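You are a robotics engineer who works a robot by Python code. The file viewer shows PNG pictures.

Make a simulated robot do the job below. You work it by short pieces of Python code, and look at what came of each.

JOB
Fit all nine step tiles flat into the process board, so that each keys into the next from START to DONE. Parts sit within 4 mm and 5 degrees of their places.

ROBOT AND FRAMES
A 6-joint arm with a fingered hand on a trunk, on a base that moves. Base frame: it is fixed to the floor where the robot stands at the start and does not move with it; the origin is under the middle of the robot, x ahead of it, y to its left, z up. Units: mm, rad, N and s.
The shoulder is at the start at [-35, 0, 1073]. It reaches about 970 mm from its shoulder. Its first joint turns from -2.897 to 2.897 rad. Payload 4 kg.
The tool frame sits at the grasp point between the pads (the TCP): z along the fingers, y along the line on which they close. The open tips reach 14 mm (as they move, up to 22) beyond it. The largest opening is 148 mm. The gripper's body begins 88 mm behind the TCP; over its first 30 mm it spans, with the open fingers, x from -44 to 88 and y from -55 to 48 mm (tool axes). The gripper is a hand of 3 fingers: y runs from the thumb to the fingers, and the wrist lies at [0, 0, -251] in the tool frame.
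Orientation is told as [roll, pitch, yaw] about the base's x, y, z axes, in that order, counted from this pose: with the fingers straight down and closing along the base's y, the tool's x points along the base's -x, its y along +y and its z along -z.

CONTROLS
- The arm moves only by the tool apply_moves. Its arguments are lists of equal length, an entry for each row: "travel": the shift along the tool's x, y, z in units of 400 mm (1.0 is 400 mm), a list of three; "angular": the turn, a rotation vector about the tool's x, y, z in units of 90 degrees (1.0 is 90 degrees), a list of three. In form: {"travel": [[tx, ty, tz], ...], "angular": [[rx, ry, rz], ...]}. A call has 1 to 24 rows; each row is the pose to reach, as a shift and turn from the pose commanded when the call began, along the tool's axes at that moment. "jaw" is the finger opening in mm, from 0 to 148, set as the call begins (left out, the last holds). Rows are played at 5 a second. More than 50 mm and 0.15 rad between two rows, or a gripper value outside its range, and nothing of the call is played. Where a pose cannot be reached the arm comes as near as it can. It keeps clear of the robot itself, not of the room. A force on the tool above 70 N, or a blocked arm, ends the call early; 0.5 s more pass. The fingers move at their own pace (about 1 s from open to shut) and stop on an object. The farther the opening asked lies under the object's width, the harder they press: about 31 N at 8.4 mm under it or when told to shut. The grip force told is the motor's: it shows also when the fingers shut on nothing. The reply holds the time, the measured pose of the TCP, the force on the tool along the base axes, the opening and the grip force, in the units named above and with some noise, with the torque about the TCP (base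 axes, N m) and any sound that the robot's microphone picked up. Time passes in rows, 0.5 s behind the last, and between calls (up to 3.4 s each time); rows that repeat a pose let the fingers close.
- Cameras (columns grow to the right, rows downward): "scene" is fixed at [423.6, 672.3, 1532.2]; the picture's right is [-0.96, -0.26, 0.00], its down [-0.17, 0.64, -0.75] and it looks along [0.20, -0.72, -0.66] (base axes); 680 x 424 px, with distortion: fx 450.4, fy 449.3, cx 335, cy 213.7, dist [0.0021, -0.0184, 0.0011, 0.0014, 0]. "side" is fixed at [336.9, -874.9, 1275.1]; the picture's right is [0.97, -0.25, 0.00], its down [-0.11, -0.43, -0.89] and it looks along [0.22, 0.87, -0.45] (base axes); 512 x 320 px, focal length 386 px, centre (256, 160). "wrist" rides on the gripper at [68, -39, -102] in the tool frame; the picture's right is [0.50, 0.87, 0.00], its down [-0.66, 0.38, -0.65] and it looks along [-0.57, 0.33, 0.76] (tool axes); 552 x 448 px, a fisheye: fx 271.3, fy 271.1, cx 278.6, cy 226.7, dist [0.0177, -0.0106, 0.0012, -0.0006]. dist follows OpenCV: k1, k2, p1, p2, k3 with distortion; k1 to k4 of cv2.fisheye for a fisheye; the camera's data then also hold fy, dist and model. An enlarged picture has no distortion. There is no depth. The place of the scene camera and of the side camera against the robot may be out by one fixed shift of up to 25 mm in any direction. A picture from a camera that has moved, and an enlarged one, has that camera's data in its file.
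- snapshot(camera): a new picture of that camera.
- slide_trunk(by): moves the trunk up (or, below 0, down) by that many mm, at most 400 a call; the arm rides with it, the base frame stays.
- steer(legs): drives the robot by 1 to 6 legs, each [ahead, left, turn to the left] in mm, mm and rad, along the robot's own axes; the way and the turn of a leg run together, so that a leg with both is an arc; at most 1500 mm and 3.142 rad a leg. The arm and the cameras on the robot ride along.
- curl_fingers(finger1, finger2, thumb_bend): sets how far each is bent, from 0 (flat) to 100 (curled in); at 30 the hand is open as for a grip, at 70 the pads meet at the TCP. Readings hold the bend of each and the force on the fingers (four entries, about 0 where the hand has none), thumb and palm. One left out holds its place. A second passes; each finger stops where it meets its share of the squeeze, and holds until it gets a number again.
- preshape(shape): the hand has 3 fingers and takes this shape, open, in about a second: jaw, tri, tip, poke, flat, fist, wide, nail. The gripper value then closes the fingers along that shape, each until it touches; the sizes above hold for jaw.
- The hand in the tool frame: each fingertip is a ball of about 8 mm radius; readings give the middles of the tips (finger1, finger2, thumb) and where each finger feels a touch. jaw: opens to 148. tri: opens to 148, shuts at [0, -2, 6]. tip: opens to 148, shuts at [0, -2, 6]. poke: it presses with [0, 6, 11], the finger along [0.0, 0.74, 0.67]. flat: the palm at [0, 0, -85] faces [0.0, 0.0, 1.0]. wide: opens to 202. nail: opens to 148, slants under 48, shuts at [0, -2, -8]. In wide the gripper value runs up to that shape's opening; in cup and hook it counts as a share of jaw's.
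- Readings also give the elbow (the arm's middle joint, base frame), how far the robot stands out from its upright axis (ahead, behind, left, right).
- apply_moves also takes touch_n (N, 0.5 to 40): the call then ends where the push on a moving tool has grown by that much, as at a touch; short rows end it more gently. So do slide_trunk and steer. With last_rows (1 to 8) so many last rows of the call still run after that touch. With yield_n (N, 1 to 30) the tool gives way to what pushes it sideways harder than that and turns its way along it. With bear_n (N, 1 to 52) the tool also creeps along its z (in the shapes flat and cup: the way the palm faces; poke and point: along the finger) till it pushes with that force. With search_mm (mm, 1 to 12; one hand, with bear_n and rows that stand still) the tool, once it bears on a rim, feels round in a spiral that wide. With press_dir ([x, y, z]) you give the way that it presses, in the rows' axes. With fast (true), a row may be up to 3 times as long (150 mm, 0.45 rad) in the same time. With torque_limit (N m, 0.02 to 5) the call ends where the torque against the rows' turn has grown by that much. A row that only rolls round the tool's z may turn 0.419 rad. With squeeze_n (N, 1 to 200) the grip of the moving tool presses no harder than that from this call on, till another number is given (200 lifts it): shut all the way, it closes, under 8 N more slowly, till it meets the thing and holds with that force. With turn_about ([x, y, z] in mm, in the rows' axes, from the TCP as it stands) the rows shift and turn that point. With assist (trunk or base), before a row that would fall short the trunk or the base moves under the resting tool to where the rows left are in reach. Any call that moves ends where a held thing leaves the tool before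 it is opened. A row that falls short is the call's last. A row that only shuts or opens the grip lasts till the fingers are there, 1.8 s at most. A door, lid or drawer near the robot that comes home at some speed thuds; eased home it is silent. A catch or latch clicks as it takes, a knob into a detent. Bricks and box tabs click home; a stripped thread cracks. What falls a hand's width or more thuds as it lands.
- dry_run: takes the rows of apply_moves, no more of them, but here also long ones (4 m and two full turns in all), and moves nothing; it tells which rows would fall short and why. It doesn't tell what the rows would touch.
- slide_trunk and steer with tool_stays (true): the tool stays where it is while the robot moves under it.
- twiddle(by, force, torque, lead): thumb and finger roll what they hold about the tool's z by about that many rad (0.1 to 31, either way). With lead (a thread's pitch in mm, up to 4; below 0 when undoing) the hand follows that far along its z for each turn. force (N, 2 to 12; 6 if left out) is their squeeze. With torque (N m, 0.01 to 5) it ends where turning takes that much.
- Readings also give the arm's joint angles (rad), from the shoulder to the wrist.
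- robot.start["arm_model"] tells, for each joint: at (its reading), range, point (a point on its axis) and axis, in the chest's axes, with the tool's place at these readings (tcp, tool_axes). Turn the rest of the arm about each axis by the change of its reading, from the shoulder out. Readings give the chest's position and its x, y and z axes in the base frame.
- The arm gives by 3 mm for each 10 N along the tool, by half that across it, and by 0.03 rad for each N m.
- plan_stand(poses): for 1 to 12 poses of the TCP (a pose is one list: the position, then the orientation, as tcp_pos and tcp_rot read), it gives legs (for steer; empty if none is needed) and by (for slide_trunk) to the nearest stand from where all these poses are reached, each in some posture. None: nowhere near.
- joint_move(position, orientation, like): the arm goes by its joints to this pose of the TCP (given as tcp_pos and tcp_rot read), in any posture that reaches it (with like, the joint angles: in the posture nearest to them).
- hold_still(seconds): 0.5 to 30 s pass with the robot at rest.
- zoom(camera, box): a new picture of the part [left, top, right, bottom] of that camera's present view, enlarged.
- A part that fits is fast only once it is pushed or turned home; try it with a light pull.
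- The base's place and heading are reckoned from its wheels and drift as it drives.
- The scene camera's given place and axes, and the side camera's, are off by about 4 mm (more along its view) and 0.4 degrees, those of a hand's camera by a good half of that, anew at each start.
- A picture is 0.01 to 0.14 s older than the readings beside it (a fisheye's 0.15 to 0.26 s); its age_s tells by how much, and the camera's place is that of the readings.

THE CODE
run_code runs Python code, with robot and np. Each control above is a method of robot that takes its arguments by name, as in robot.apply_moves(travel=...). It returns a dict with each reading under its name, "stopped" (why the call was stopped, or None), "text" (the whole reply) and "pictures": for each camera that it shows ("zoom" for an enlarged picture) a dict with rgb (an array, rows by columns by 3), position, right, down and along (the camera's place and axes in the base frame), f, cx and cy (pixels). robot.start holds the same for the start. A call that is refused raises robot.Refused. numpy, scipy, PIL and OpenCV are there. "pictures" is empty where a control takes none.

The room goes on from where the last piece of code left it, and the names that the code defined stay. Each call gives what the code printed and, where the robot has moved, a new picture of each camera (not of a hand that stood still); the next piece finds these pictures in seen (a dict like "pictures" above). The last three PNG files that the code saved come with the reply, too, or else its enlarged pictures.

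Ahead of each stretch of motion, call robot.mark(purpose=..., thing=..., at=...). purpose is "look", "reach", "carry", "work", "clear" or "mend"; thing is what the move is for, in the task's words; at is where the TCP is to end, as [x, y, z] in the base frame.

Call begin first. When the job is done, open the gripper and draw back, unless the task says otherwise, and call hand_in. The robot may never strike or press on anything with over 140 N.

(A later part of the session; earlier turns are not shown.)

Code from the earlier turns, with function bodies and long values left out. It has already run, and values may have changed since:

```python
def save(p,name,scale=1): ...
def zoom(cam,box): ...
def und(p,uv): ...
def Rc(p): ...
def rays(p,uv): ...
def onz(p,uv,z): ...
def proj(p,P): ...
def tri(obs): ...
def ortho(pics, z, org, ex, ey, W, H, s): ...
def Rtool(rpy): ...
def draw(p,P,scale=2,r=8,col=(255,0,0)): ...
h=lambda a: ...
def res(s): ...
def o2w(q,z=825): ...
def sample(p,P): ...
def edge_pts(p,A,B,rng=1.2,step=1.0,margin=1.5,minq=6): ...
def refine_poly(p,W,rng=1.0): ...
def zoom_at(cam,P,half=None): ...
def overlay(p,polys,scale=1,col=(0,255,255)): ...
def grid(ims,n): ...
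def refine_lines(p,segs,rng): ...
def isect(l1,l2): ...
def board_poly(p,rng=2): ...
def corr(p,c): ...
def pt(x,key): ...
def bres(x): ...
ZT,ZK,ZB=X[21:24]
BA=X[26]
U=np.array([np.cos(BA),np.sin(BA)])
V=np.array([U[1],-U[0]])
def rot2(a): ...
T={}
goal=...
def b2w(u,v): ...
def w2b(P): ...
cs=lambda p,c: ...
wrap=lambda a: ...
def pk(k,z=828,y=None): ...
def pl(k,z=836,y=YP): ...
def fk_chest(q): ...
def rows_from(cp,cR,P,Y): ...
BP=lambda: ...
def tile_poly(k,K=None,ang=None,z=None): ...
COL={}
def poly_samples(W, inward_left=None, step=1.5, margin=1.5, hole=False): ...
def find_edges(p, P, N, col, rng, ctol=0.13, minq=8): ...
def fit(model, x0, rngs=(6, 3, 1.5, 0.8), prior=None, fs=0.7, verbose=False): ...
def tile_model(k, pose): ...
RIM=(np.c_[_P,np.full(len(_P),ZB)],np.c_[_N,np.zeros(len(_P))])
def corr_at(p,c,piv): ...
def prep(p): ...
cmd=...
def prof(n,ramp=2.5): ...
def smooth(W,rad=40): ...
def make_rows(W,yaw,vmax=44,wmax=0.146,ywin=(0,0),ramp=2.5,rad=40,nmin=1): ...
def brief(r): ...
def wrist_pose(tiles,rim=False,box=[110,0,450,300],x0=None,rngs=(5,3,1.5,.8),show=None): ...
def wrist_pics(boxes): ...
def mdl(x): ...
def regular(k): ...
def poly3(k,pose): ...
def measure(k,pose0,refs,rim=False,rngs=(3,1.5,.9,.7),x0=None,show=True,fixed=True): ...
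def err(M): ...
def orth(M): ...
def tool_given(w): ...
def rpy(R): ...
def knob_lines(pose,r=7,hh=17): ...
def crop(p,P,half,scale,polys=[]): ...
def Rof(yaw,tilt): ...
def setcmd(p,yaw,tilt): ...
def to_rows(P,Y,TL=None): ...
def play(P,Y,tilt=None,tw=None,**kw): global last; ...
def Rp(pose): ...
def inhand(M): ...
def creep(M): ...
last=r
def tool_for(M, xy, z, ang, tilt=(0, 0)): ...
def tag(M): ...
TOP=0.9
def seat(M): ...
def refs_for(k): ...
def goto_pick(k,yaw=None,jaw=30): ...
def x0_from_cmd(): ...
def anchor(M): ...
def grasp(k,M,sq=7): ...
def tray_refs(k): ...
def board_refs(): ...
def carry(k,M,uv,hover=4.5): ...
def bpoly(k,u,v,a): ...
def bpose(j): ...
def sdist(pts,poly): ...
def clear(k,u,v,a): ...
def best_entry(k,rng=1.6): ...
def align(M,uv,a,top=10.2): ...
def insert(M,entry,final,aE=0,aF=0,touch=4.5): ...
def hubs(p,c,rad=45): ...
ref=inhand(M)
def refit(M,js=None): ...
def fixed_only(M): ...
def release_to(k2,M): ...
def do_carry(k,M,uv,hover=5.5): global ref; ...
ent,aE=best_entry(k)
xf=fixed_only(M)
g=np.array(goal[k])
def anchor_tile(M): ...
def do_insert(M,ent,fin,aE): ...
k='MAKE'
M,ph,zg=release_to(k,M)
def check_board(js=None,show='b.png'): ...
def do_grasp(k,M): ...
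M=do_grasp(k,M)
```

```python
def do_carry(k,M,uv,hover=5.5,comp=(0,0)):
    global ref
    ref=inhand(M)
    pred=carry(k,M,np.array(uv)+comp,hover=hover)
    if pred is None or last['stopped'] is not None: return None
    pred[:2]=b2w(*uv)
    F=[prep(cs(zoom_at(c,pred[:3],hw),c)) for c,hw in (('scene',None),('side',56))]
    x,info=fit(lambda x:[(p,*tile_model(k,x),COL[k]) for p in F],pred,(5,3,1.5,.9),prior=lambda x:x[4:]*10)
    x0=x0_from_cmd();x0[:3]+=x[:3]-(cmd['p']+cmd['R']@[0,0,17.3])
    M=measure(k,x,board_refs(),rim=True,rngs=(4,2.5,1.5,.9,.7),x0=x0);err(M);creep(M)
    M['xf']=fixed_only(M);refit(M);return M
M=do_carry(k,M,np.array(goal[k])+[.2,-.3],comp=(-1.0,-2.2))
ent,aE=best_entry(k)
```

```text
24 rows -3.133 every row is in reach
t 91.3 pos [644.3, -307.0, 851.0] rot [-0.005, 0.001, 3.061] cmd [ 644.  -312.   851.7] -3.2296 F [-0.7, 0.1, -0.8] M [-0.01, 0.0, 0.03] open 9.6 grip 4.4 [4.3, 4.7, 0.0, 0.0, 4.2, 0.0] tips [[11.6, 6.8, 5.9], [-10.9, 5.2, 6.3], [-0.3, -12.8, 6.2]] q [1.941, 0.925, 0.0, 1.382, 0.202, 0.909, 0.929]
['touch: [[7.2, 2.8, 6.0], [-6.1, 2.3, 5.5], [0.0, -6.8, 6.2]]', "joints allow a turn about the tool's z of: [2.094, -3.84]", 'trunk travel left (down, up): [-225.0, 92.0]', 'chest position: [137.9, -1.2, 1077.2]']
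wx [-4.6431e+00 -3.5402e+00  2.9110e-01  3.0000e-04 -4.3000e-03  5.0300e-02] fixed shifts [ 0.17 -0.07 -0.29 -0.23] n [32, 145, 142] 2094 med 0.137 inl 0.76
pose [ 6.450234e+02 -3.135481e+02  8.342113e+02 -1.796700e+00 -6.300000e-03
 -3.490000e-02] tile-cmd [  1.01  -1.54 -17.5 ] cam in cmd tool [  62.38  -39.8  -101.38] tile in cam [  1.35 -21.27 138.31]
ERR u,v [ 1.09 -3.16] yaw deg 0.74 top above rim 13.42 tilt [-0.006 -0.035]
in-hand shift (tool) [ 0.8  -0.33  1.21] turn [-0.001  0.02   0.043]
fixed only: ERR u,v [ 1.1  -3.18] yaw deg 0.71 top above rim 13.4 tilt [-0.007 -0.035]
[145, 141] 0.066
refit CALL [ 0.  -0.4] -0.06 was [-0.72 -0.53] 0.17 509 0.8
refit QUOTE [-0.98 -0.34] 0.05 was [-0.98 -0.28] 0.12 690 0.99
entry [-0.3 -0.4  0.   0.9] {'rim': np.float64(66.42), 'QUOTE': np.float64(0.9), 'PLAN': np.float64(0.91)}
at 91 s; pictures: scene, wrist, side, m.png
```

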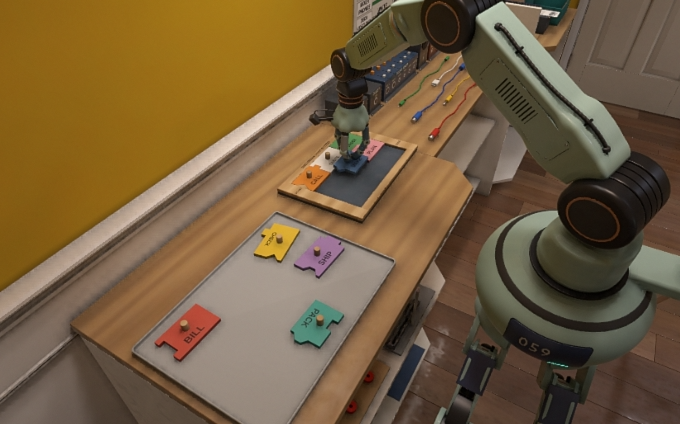

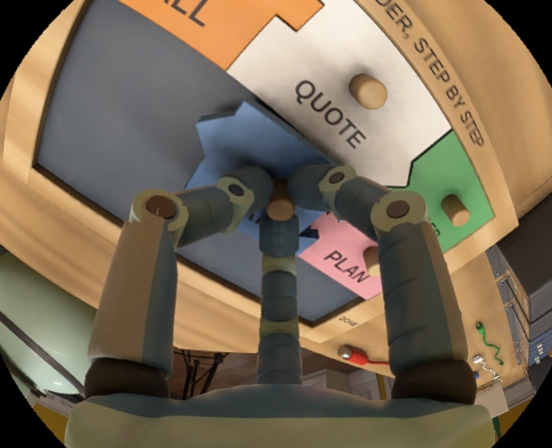

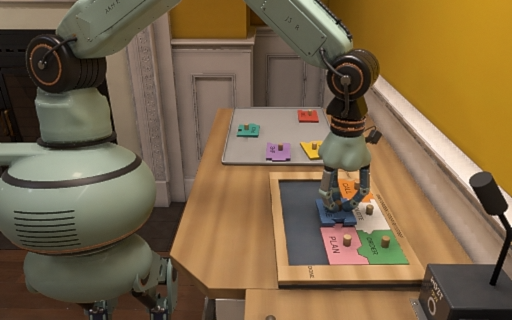

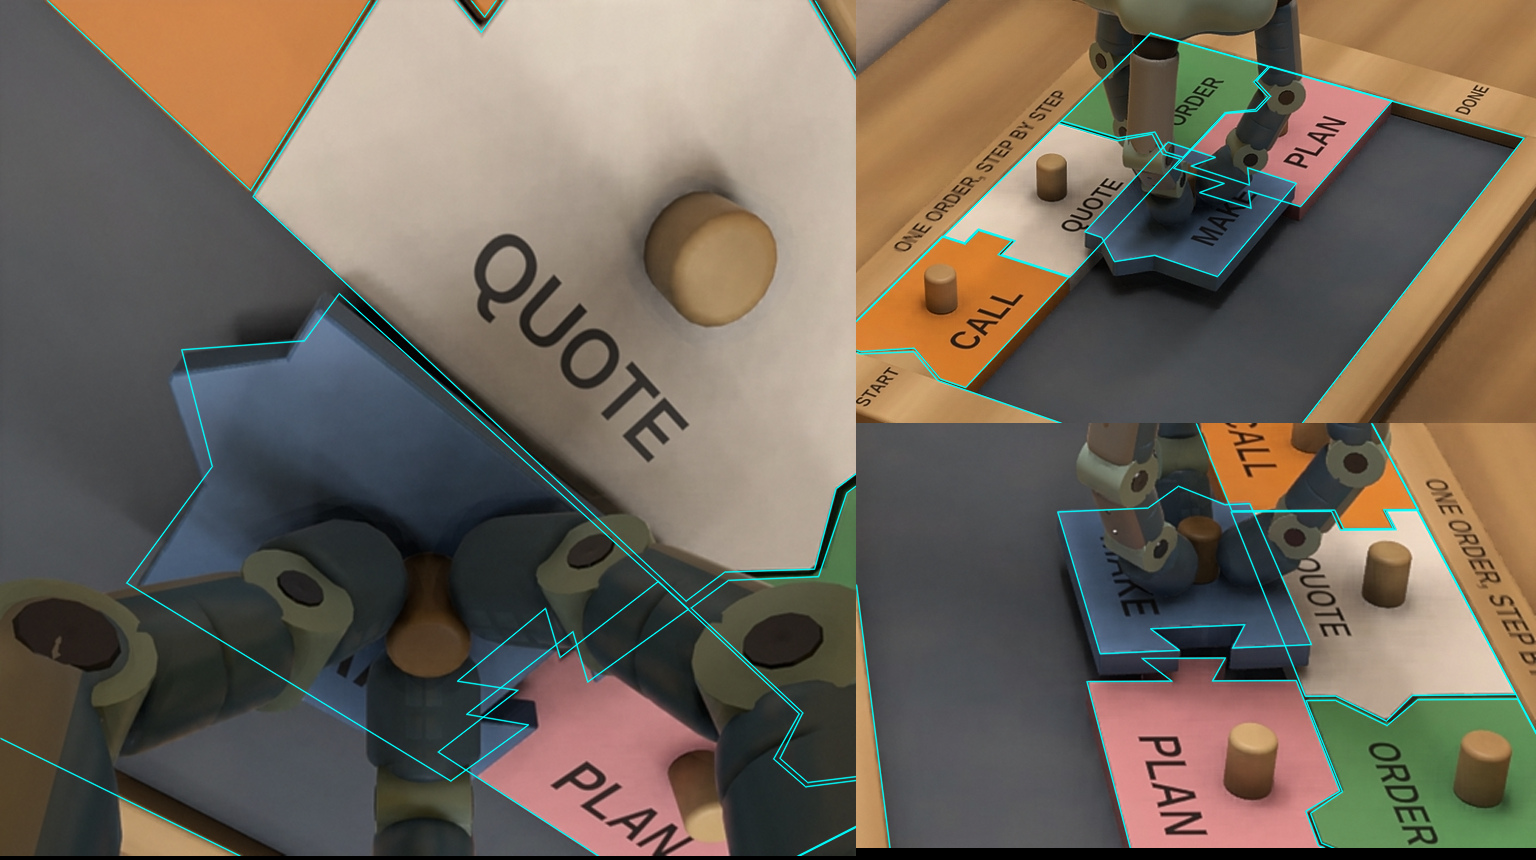

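```python
T['CALL']['pose']=np.r_[b2w(*(np.array(goal['CALL'])+[-.65,-.5])),ZB+TOP,BA+.002]
M['pose']=M['xf'].copy();anchor_tile(M)
pred=align(M,ent,aE,top=10.6)
M=measure(k,pred,board_refs(),rim=True,rngs=(3,1.5,.9,.6),x0=x0_from_cmd());err(M);creep(M);M['xf']=fixed_only(M)
refit(M,['PLAN','QUOTE'])
print(clear(k,*w2b(M['pose'][:2]),wrap(M['pose'][3]-BA)))
polys=[poly3(k,M['pose']),poly3(k,M['pose']-[0,0,8,0,0,0]),poly3('PLAN',T['PLAN']['pose'])]
zz=cs(zoom_at('side',np.r_[b2w(180,98),ZB+4]),'side')
save(np.vstack([overlay(zz,polys,2)[:,:],overlay(zz,[],2)]),'a.png')
```

```text
anchor [ 1.02 -1.55 -0.32]
t 92.1 pos [642.0, -306.2, 846.4] rot [-0.003, -0.033, 3.051] cmd [ 643.3 -311.7  848.6] -3.2421 F [0.5, 0.4, -0.1] M [-0.04, 0.05, 0.03] open 9.8 grip 5.2 [4.3, 4.6, 0.1, 0.0, 4.2, 0.0] tips [[11.6, 6.8, 5.9], [-10.9, 5.2, 6.3], [-0.3, -12.8, 6.2]] q [1.934, 0.941, 0.0, 1.358, 0.18, 0.942, 0.96]
['touch: [[6.6, 2.8, 5.4], [-5.7, 2.5, 5.5], [-0.5, -6.9, 6.4]]', "joints allow a turn about the tool's z of: [1.92, -3.84]", 'trunk travel left (down, up): [-225.0, 92.0]', 'chest position: [137.9, -1.2, 1077.2]']
wx [-1.4773e+00 -6.0295e+00 -4.3090e-01  5.6000e-03 -9.5000e-03 -7.2000e-03] fixed shifts [ 0.13 -0.11 -0.18 -0.22] n [108, 138, 145] 2140 med 0.133 inl 0.81
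pose [ 6.425357e+02 -3.116777e+02  8.305799e+02 -1.802200e+00 -2.500000e-03
  8.200000e-03] tile-cmd [-7.3e-01 -1.0e-02 -1.8e+01] cam in cmd tool [ 67.11 -37.66 -97.89] tile in cam [  1.27 -19.42 138.13]
ERR u,v [-0.13 -0.3 ] yaw deg 0.42 top above rim 9.79 tilt [-0.003  0.008]
in-hand shift (tool) [-0.35  0.24 -0.14] turn [-0.006  0.005 -0.018]
fixed only: ERR u,v [ 0.25 -0.32] yaw deg 0.29 top above rim 9.79 tilt [-0.009  0.008]
[145, 134] 0.055
refit QUOTE [-0.94 -0.36] 0.04 was [-0.98 -0.34] 0.05 678 0.98
{'rim': np.float64(66.22392272949219), 'QUOTE': np.float64(0.7845022837363077), 'PLAN': np.float64(0.5773739651921079)}
at 92 s; pictures: scene, wrist, side, m.png, a.png
```

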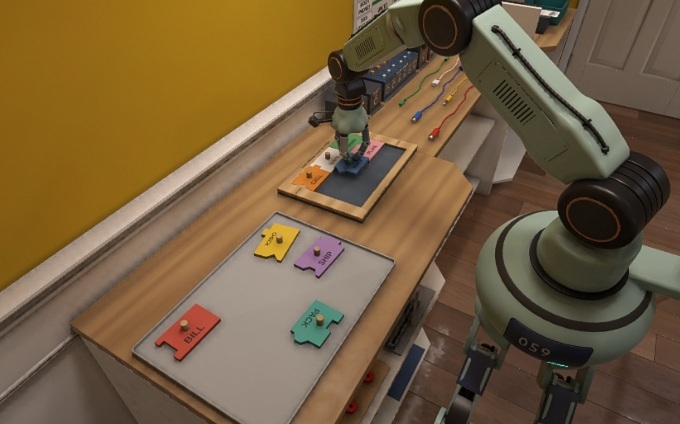

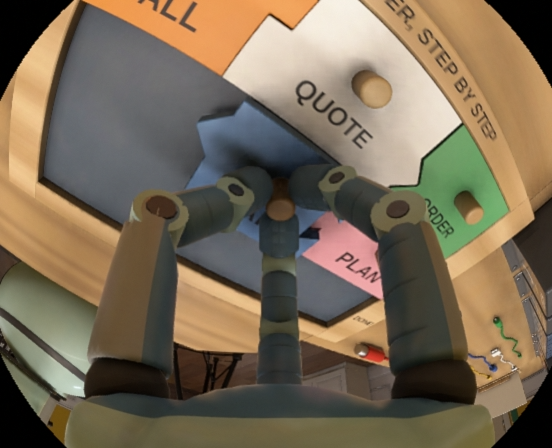

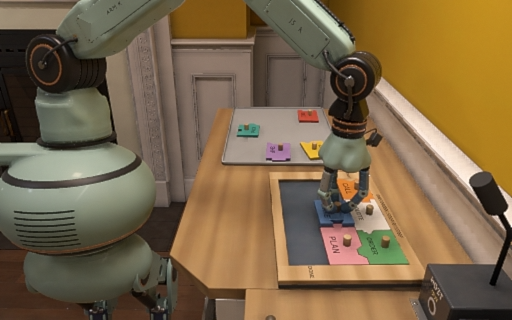

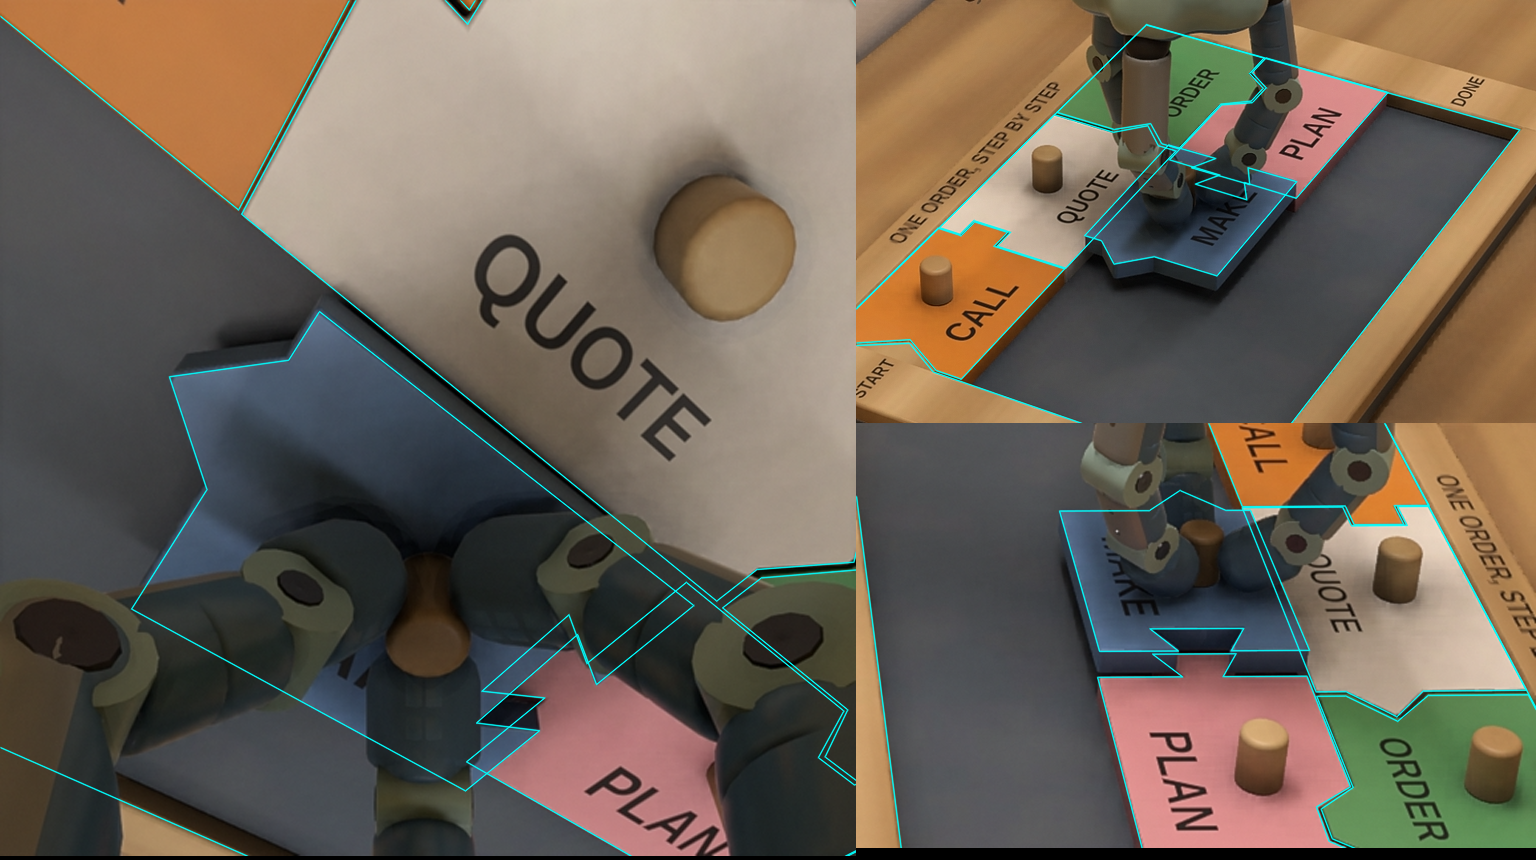

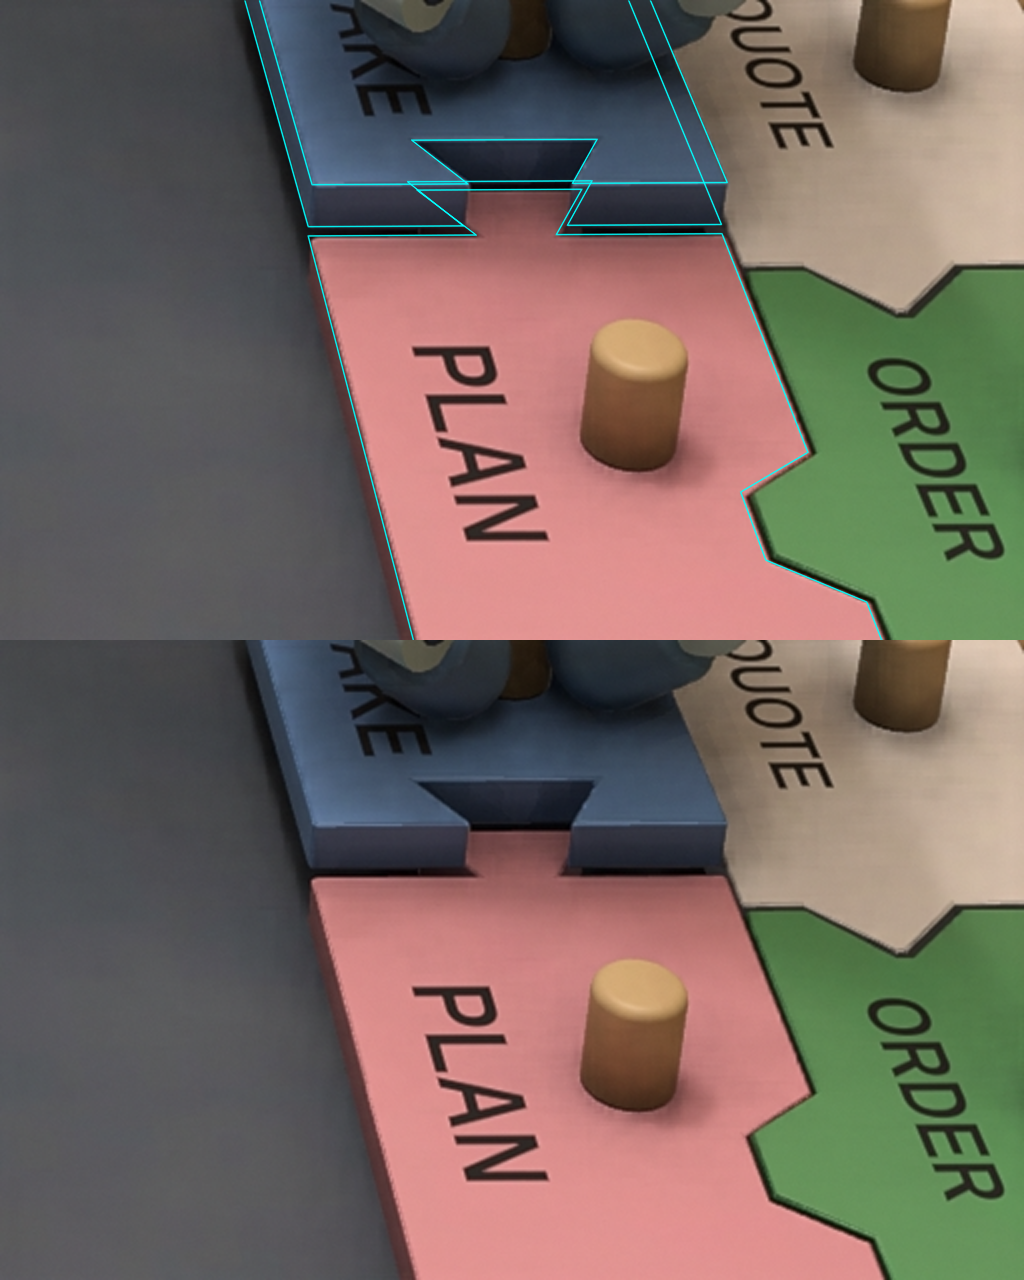

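```python
j='PLAN';p0=T[j]['pose'];pics=M['F']+M['W']
x,info=fit(lambda x:[(p,*tile_model(j,np.r_[x[0],x[1],p0[2],x[2]]),COL[j]) for p in pics],p0[[0,1,3]],(1.2,.9,.6),prior=lambda x:(x-p0[[0,1,3]])*[.3,.3,10])
print((w2b(x[:2])-goal[j]).round(2),np.degrees(wrap(x[2]-BA)),info['n'],info['inl'])
T[j]['pose']=np.r_[x[0],x[1],p0[2],x[2]]
ent,aE=best_entry(k)
M['pose']=(M['pose']+M['xf'])/2;err(M)
```

```text
[ 0.14 -0.55] -0.15203814271180238 [133, 138, 34, 0, 2, 0, 0, 65] 0.992
entry [-0.2   -0.5    0.     0.817] {'rim': np.float64(66.32), 'QUOTE': np.float64(0.82), 'PLAN': np.float64(0.9)}
ERR u,v [ 0.06 -0.31] yaw deg 0.35 top above rim 9.79 tilt [-0.006  0.008]
at 92 s; pictures: none, as the robot has not moved
```

```python
def insert(M,entry,final,aE=0,aF=0,touch=4.5):
    tag(M);top=M['pose'][2]-ZB;k=M['k']
    hs=[9.3,8.2,6.8,5.2,3.8,2.6,1.7,.9,.2];fs=[0,0,0,0,.25,.65,1,1,1];gs=[1]*9
    if top>10.6:
        t1=min(top,11.0)
        hs=[(top*2+t1)/3,t1,10.2]+hs;fs=[0,0,0]+fs;gs=[.4,.85,1]+gs
    else: hs=[top-.1]+hs;fs=[0]+fs;gs=[1]+gs
    P=[];Y=[]
    for hh,f,g in zip(hs,fs,gs):
        uv=np.array(entry)*(1-f)+np.array(final)*f
        p,y,tl=tool_for(M,b2w(*uv),ZB+hh,BA+aE*(1-f)+aF*f)
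        P.append(np.r_[(cmd['p']*(1-g)+p*g)[:2],p[2]]);Y.append(cmd['yaw']*(1-g)+y*g)
    r=play(np.array(P),np.array(Y),tilt=tl,tw=gs,touch_n=touch);brief(r)
    return np.r_[b2w(*uv),ZB+TOP,BA+aF,0,0]
g=np.array(goal[k])
M=do_insert(M,g+[-.25,-.55],g+[.1,-.65],0)
```

```text
t 94.3 pos [642.9, -306.1, 837.4] rot [-0.013, -0.028, 3.042] cmd [ 643.4 -311.9  839. ] -3.2481 F [0.0, 0.3, 0.6] M [-0.04, 0.05, 0.0] open 9.8 grip 5.0 [4.4, 4.8, 0.0, 0.0, 4.1, 0.1] tips [[11.6, 6.8, 5.9], [-10.9, 5.2, 6.3], [-0.3, -12.8, 6.2]] q [1.934, 0.956, 0.0, 1.36, 0.197, 0.929, 0.953]
['touch: [[6.4, 3.1, 6.0], [-6.3, 2.7, 6.3], [-0.4, -7.1, 5.9]]', "joints allow a turn about the tool's z of: [1.92, -3.84]", 'trunk travel left (down, up): [-225.0, 92.0]', 'chest position: [137.9, -1.2, 1077.2]']
wx [-2.2252e+00 -5.6841e+00 -7.7780e-01  4.3000e-03 -2.7000e-03 -9.7000e-03] fixed shifts [ 0.05  0.03 -0.17 -0.18] n [106, 100, 142] 2190 med 0.091 inl 0.85
pose [ 6.425406e+02 -3.113019e+02  8.218639e+02 -1.806200e+00  6.300000e-03
  5.500000e-03] tile-cmd [ -0.9    0.59 -17.13] cam in cmd tool [ 66.37 -37.07 -98.73] tile in cam [  1.5  -19.63 137.5 ]
ERR u,v [-0.5  -0.21] yaw deg 0.19 top above rim 1.07 tilt [0.006 0.005]
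fixed only: ERR u,v [-0.78 -0.49] yaw deg -0.08 top above rim 0.59 tilt [-0.003  0.003]
[144, 135] 0.052
{'rim': 66.47, 'QUOTE': 1.03, 'PLAN': 0.58}
at 94 s; pictures: scene, wrist, side, m.png
```

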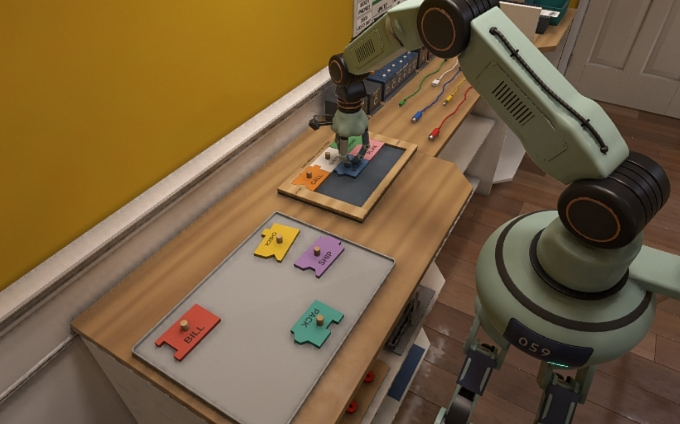

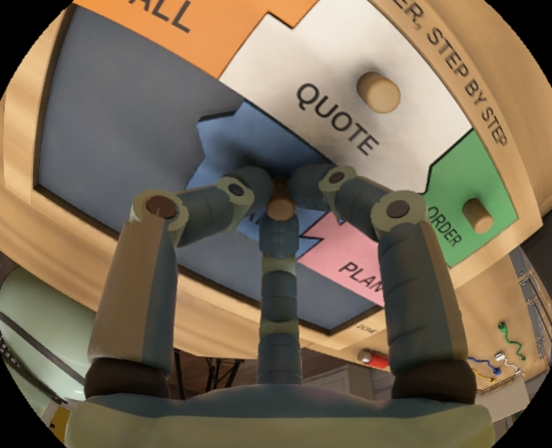

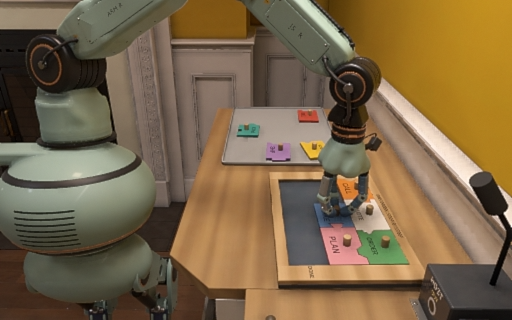

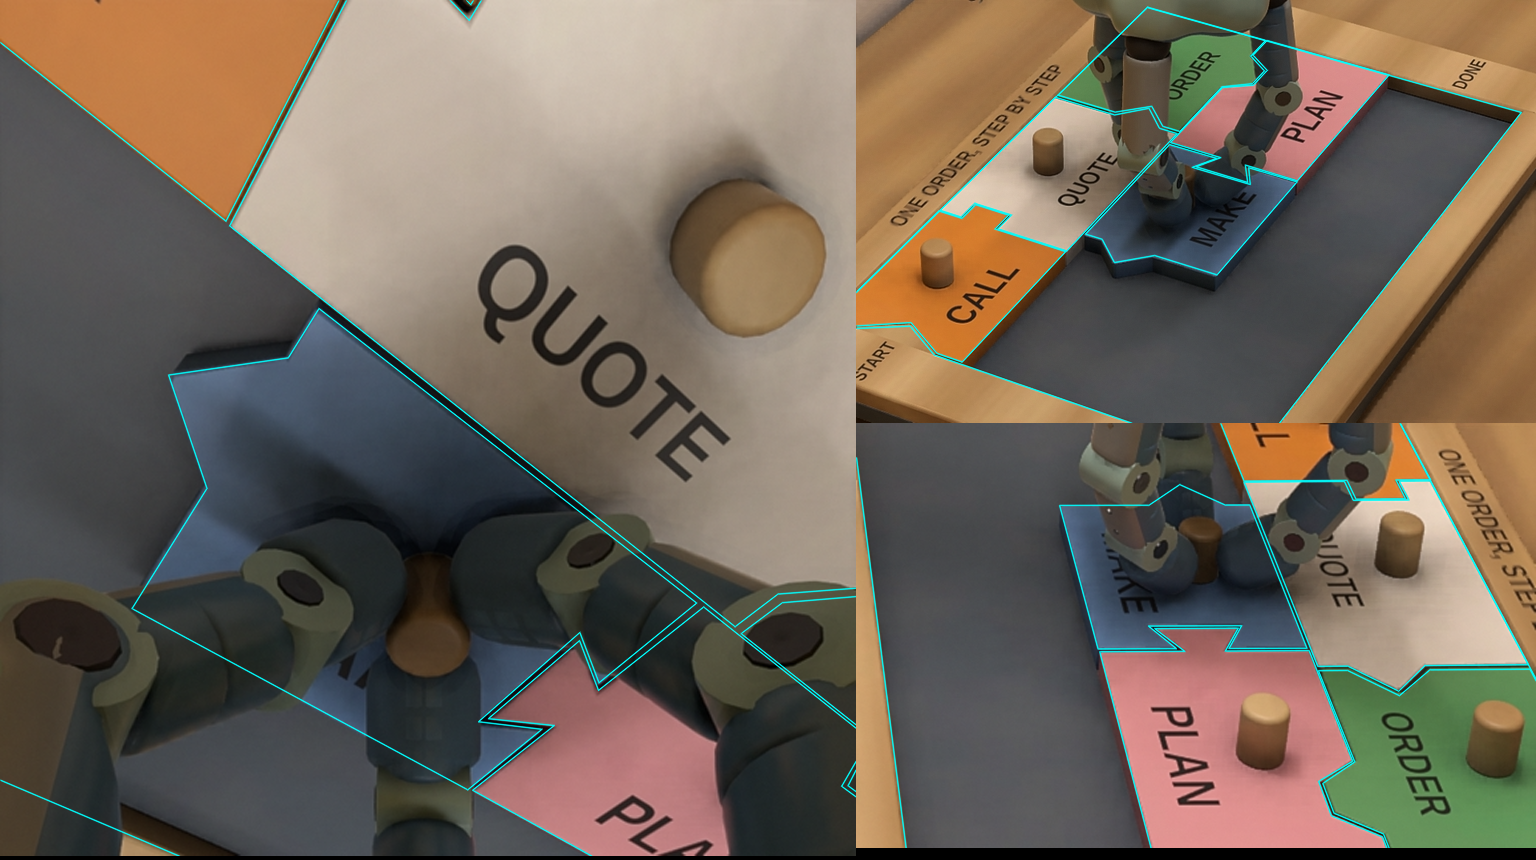

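```python
robot.mark(purpose='work',thing='MAKE tile',at=[float(v) for v in cmd['p']+np.r_[U*.9-V*.2,0]])
r=play([cmd['p']+np.r_[U*.9-V*.2,0]],[cmd['yaw']]);brief(r)
M=measure(k,M['pose']+np.r_[U*.7,0,0,0,0],board_refs(),rim=True,rngs=(1.5,.9,.6,.45),x0=M['wx']);err(M);M['xf']=fixed_only(M)
print(clear(k,*w2b(M['pose'][:2]),wrap(M['pose'][3]-BA)))
```

```text
t 94.7 pos [642.3, -305.8, 837.0] rot [-0.013, -0.028, 3.042] cmd [ 643.4 -312.8  839. ] -3.2481 F [0.1, -0.2, 0.2] M [-0.01, 0.0, 0.0] open 9.8 grip 5.2 [4.3, 4.7, 0.0, 0.1, 4.3, 0.0] tips [[11.6, 6.8, 5.9], [-10.9, 5.2, 6.3], [-0.3, -12.8, 6.2]] q [1.936, 0.958, 0.0, 1.356, 0.197, 0.93, 0.953]
['touch: [[7.8, 3.0, 6.1], [-5.8, 2.8, 5.6], [-0.8, -7.8, 5.7]]', "joints allow a turn about the tool's z of: [1.92, -3.84]", 'trunk travel left (down, up): [-225.0, 92.0]', 'chest position: [137.9, -1.2, 1077.2]']
wx [-2.0684e+00 -5.6589e+00 -2.4365e+00  2.9000e-03 -3.4000e-03 -7.1000e-03] fixed shifts [ 0.02 -0.05 -0.19 -0.21] n [79, 132, 133] 2218 med 0.093 inl 0.85
pose [ 6.433099e+02 -3.111921e+02  8.214191e+02 -1.805400e+00  8.100000e-03
  9.600000e-03] tile-cmd [ -0.12   1.62 -17.58] cam in cmd tool [ 66.24 -38.01 -97.77] tile in cam [  1.71 -19.86 136.6 ]
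ERR u,v [-0.79 -0.93] yaw deg 0.24 top above rim 0.63 tilt [0.008 0.01 ]
fixed only: ERR u,v [-0.27 -1.05] yaw deg 0.01 top above rim 0.69 tilt [-0.001  0.004]
[147, 144] 0.067
{'rim': np.float64(65.71488952636719), 'QUOTE': np.float64(0.2750474970803062), 'PLAN': np.float64(0.26190703518255326)}
at 95 s; pictures: scene, wrist, side, m.png
```

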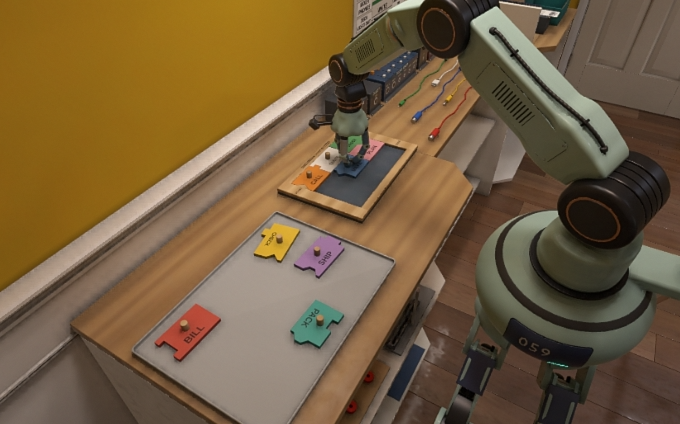

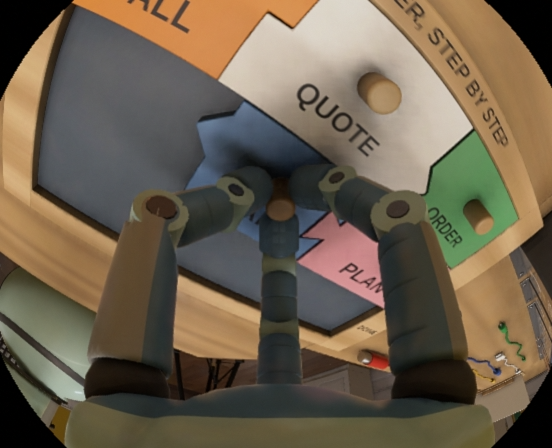

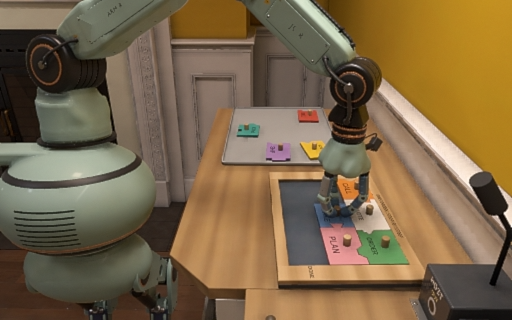

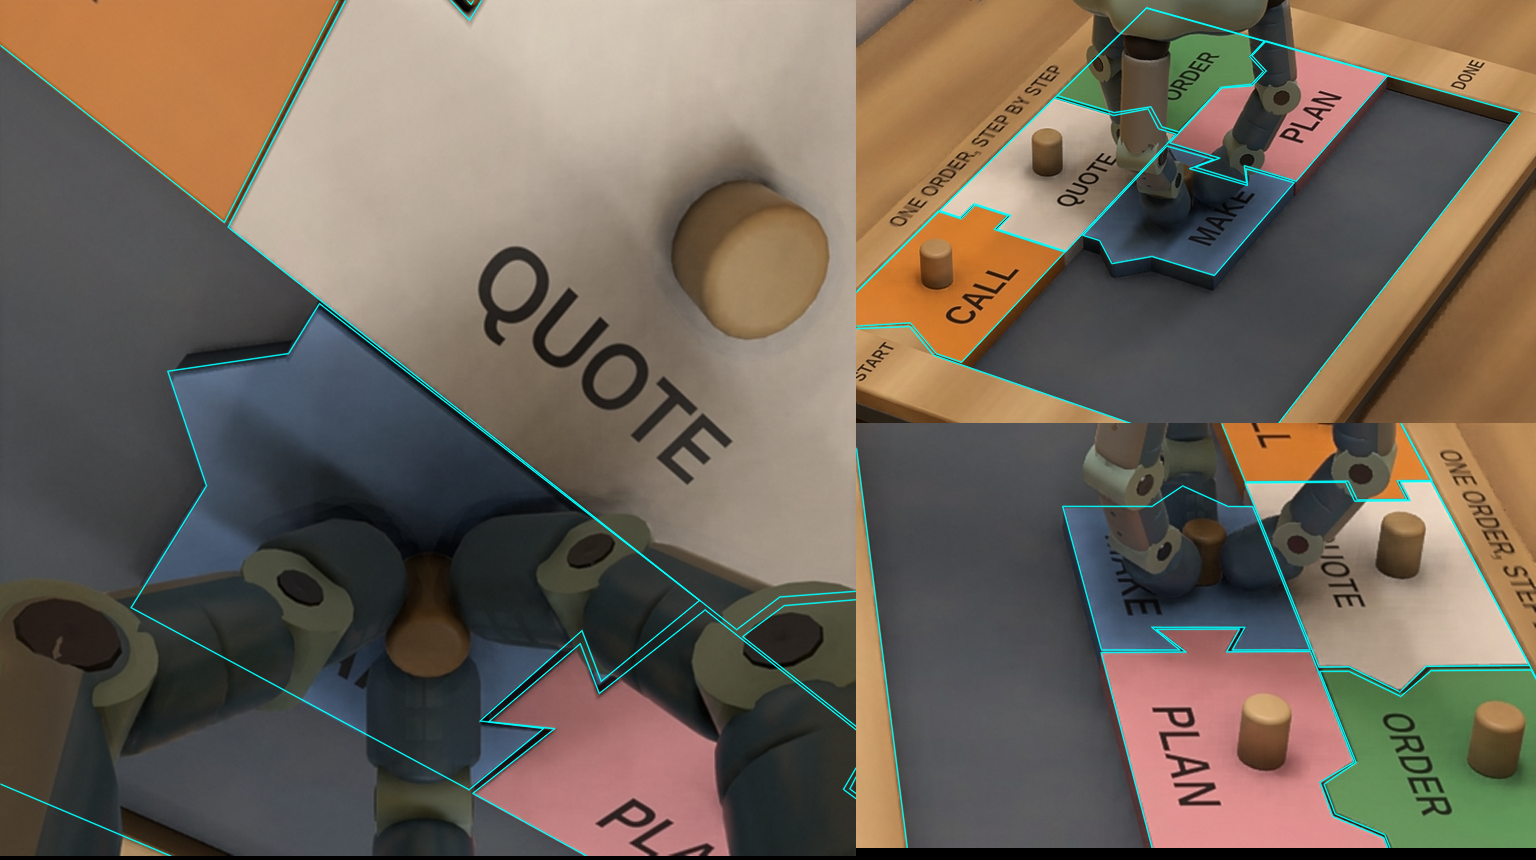

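```python
M['pose']=M['xf'].copy()
k='CHECK'
M,ph,zg=release_to(k,M)
xs=check_board(['MAKE','PLAN'])
```

```text
t 97.8 pos [721.9, 12.1, 856.1] rot [-0.005, -0.002, 3.041] cmd [725.    5.3 854.4] -3.2481 F [0.7, 0.0, 0.2] M [-0.03, -0.04, 0.02] open 29.8 grip 0.1 [0.1, 0.0, 0.0, 0.1, 0.0, 0.0] tips [[20.9, 11.5, 5.5], [-20.2, 11.2, 6.2], [0.3, -23.5, 5.9]] q [1.389, 0.768, 0.0, 1.497, 0.229, 0.859, 1.48]
["joints allow a turn about the tool's z of: [1.396, -4.363]", 'trunk travel left (down, up): [-225.0, 92.0]', 'chest position: [137.9, -1.2, 1077.2]']
wx [ 6.4880e-01 -6.7973e+00 -1.7430e+00  1.8000e-03 -1.3000e-03 -8.0000e-03] fixed shifts [ 0.15  0.17 -0.08  0.12] n [169, 153, 184] 534 med 0.098 inl 0.83
pose [ 7.249436e+02  5.453200e+00  8.127245e+02  1.486400e+00 -2.200000e-03
 -3.000000e-03] tile-cmd [-1.000e-02  1.400e-01 -4.168e+01] cam in cmd tool [  64.37  -37.55 -100.85] tile in cam [  1.49 -36.13 156.7 ]
[-0.012  0.139 -0.181 -0.001]
hand by wrist fit [-1.75 -0.97  1.85] z by given 1.69 z by reading 2.99
MAKE [211, 194] ERR u,v [-0.09 -1.25] yaw deg 0.24 top above rim 0.95 tilt [-0.002 -0.01 ]
PLAN [234, 236] ERR u,v [ 0.15 -0.64] yaw deg 0.03 top above rim 0.74 tilt [ 0.002 -0.001]
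at 98 s; pictures: scene, wrist, side, m.png
```

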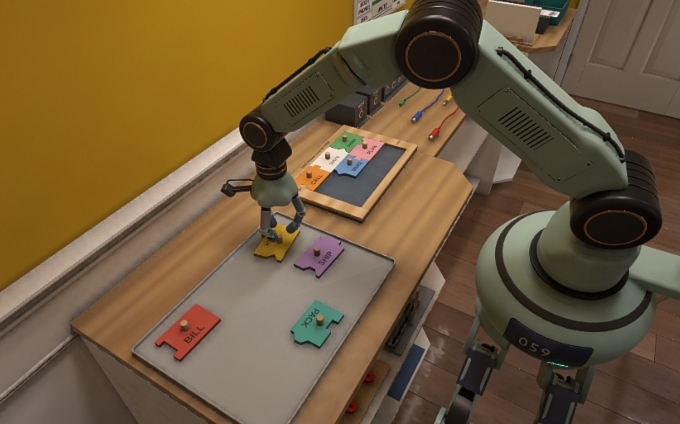

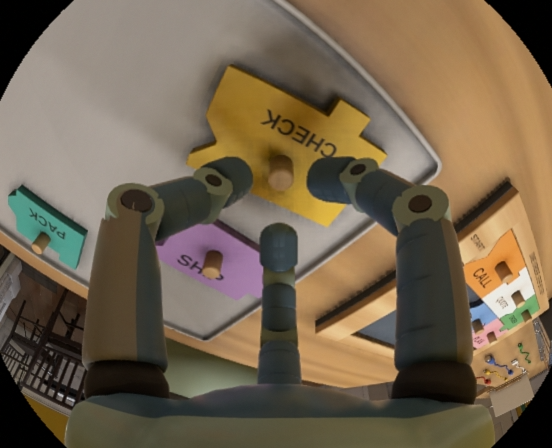

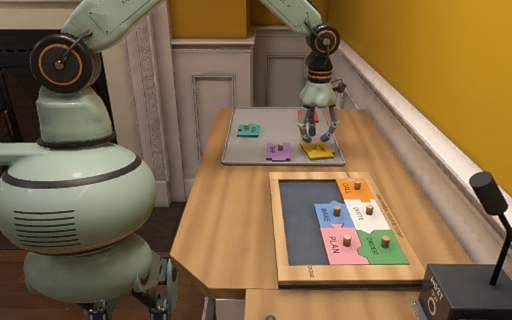

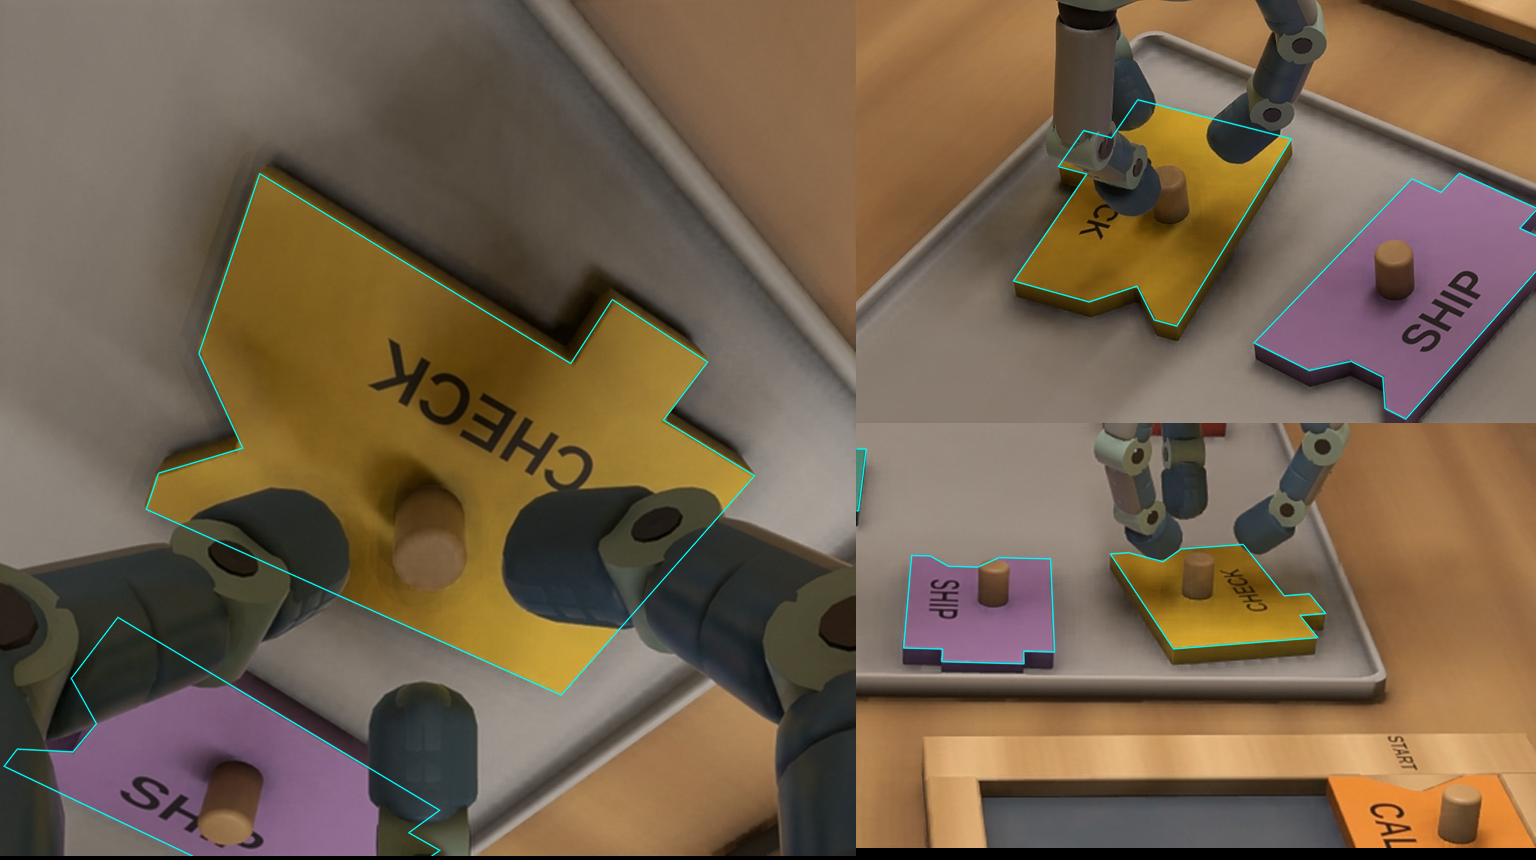

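```python
T['MAKE']['pose']=np.r_[b2w(*(np.array(goal['MAKE'])+[-.2,-1.05])),ZB+TOP,BA+.002]
setcmd(cmd['p']+[-1.1,-.9,1.6],cmd['yaw'],cmd['tilt'])
M['pose'][2]=ZT
M=do_grasp(k,M)
```

```text
t 99.4 pos [724.2, 12.6, 828.8] rot [-0.005, -0.002, 3.041] cmd [724.9   5.5 830.4] -3.2481 F [-0.5, 0.2, 0.0] M [0.03, 0.02, 0.01] open 29.8 grip 0.0 [0.0, 0.0, 0.0, 0.1, 0.1, 0.1] tips [[20.9, 11.5, 5.5], [-20.2, 11.2, 6.2], [0.3, -23.5, 5.9]] q [1.381, 0.81, 0.0, 1.499, 0.237, 0.815, 1.475]
["joints allow a turn about the tool's z of: [1.396, -4.363]", 'trunk travel left (down, up): [-225.0, 92.0]', 'chest position: [137.9, -1.2, 1077.2]']
t 100.7 pos [724.1, 12.6, 828.5] rot [-0.005, -0.002, 3.041] cmd [724.9   5.5 830.4] -3.2481 F [0.6, 0.9, 0.4] M [0.0, -0.05, -0.02] open 8.9 grip 5.1 [4.1, 4.9, 0.1, 0.0, 4.6, 0.0] tips [[12.4, 7.0, 6.0], [-11.0, 6.3, 5.9], [-0.9, -10.8, 5.9]] q [1.381, 0.812, 0.0, 1.499, 0.239, 0.813, 1.475]
['mean force: [-0.36, 0.07, 0.23]', 'touch: [[6.4, 5.2, 6.7], [-5.7, 4.6, 6.3], [0.8, -5.8, 6.3]]', "joints allow a turn about the tool's z of: [1.396, -4.363]", 'trunk travel left (down, up): [-225.0, 92.0]', 'chest position: [137.9, -1.2, 1077.2]']
wx [-0.2355 -8.2726 -1.1653  0.0132 -0.0083 -0.0191] fixed shifts [ 0.09  0.12 -0.07  0.13] n [137, 121, 119] 496 med 0.076 inl 0.81
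pose [ 7.254322e+02  4.402900e+00  8.133368e+02  1.469000e+00  6.300000e-03
 -7.900000e-03] tile-cmd [  0.49  -1.05 -17.07] cam in cmd tool [ 65.05 -36.09 -99.43] tile in cam [  2.49 -18.05 137.  ]
[ 0.477 -0.911  0.432 -0.018]
at 101 s; pictures: scene, wrist, side, m.png
```

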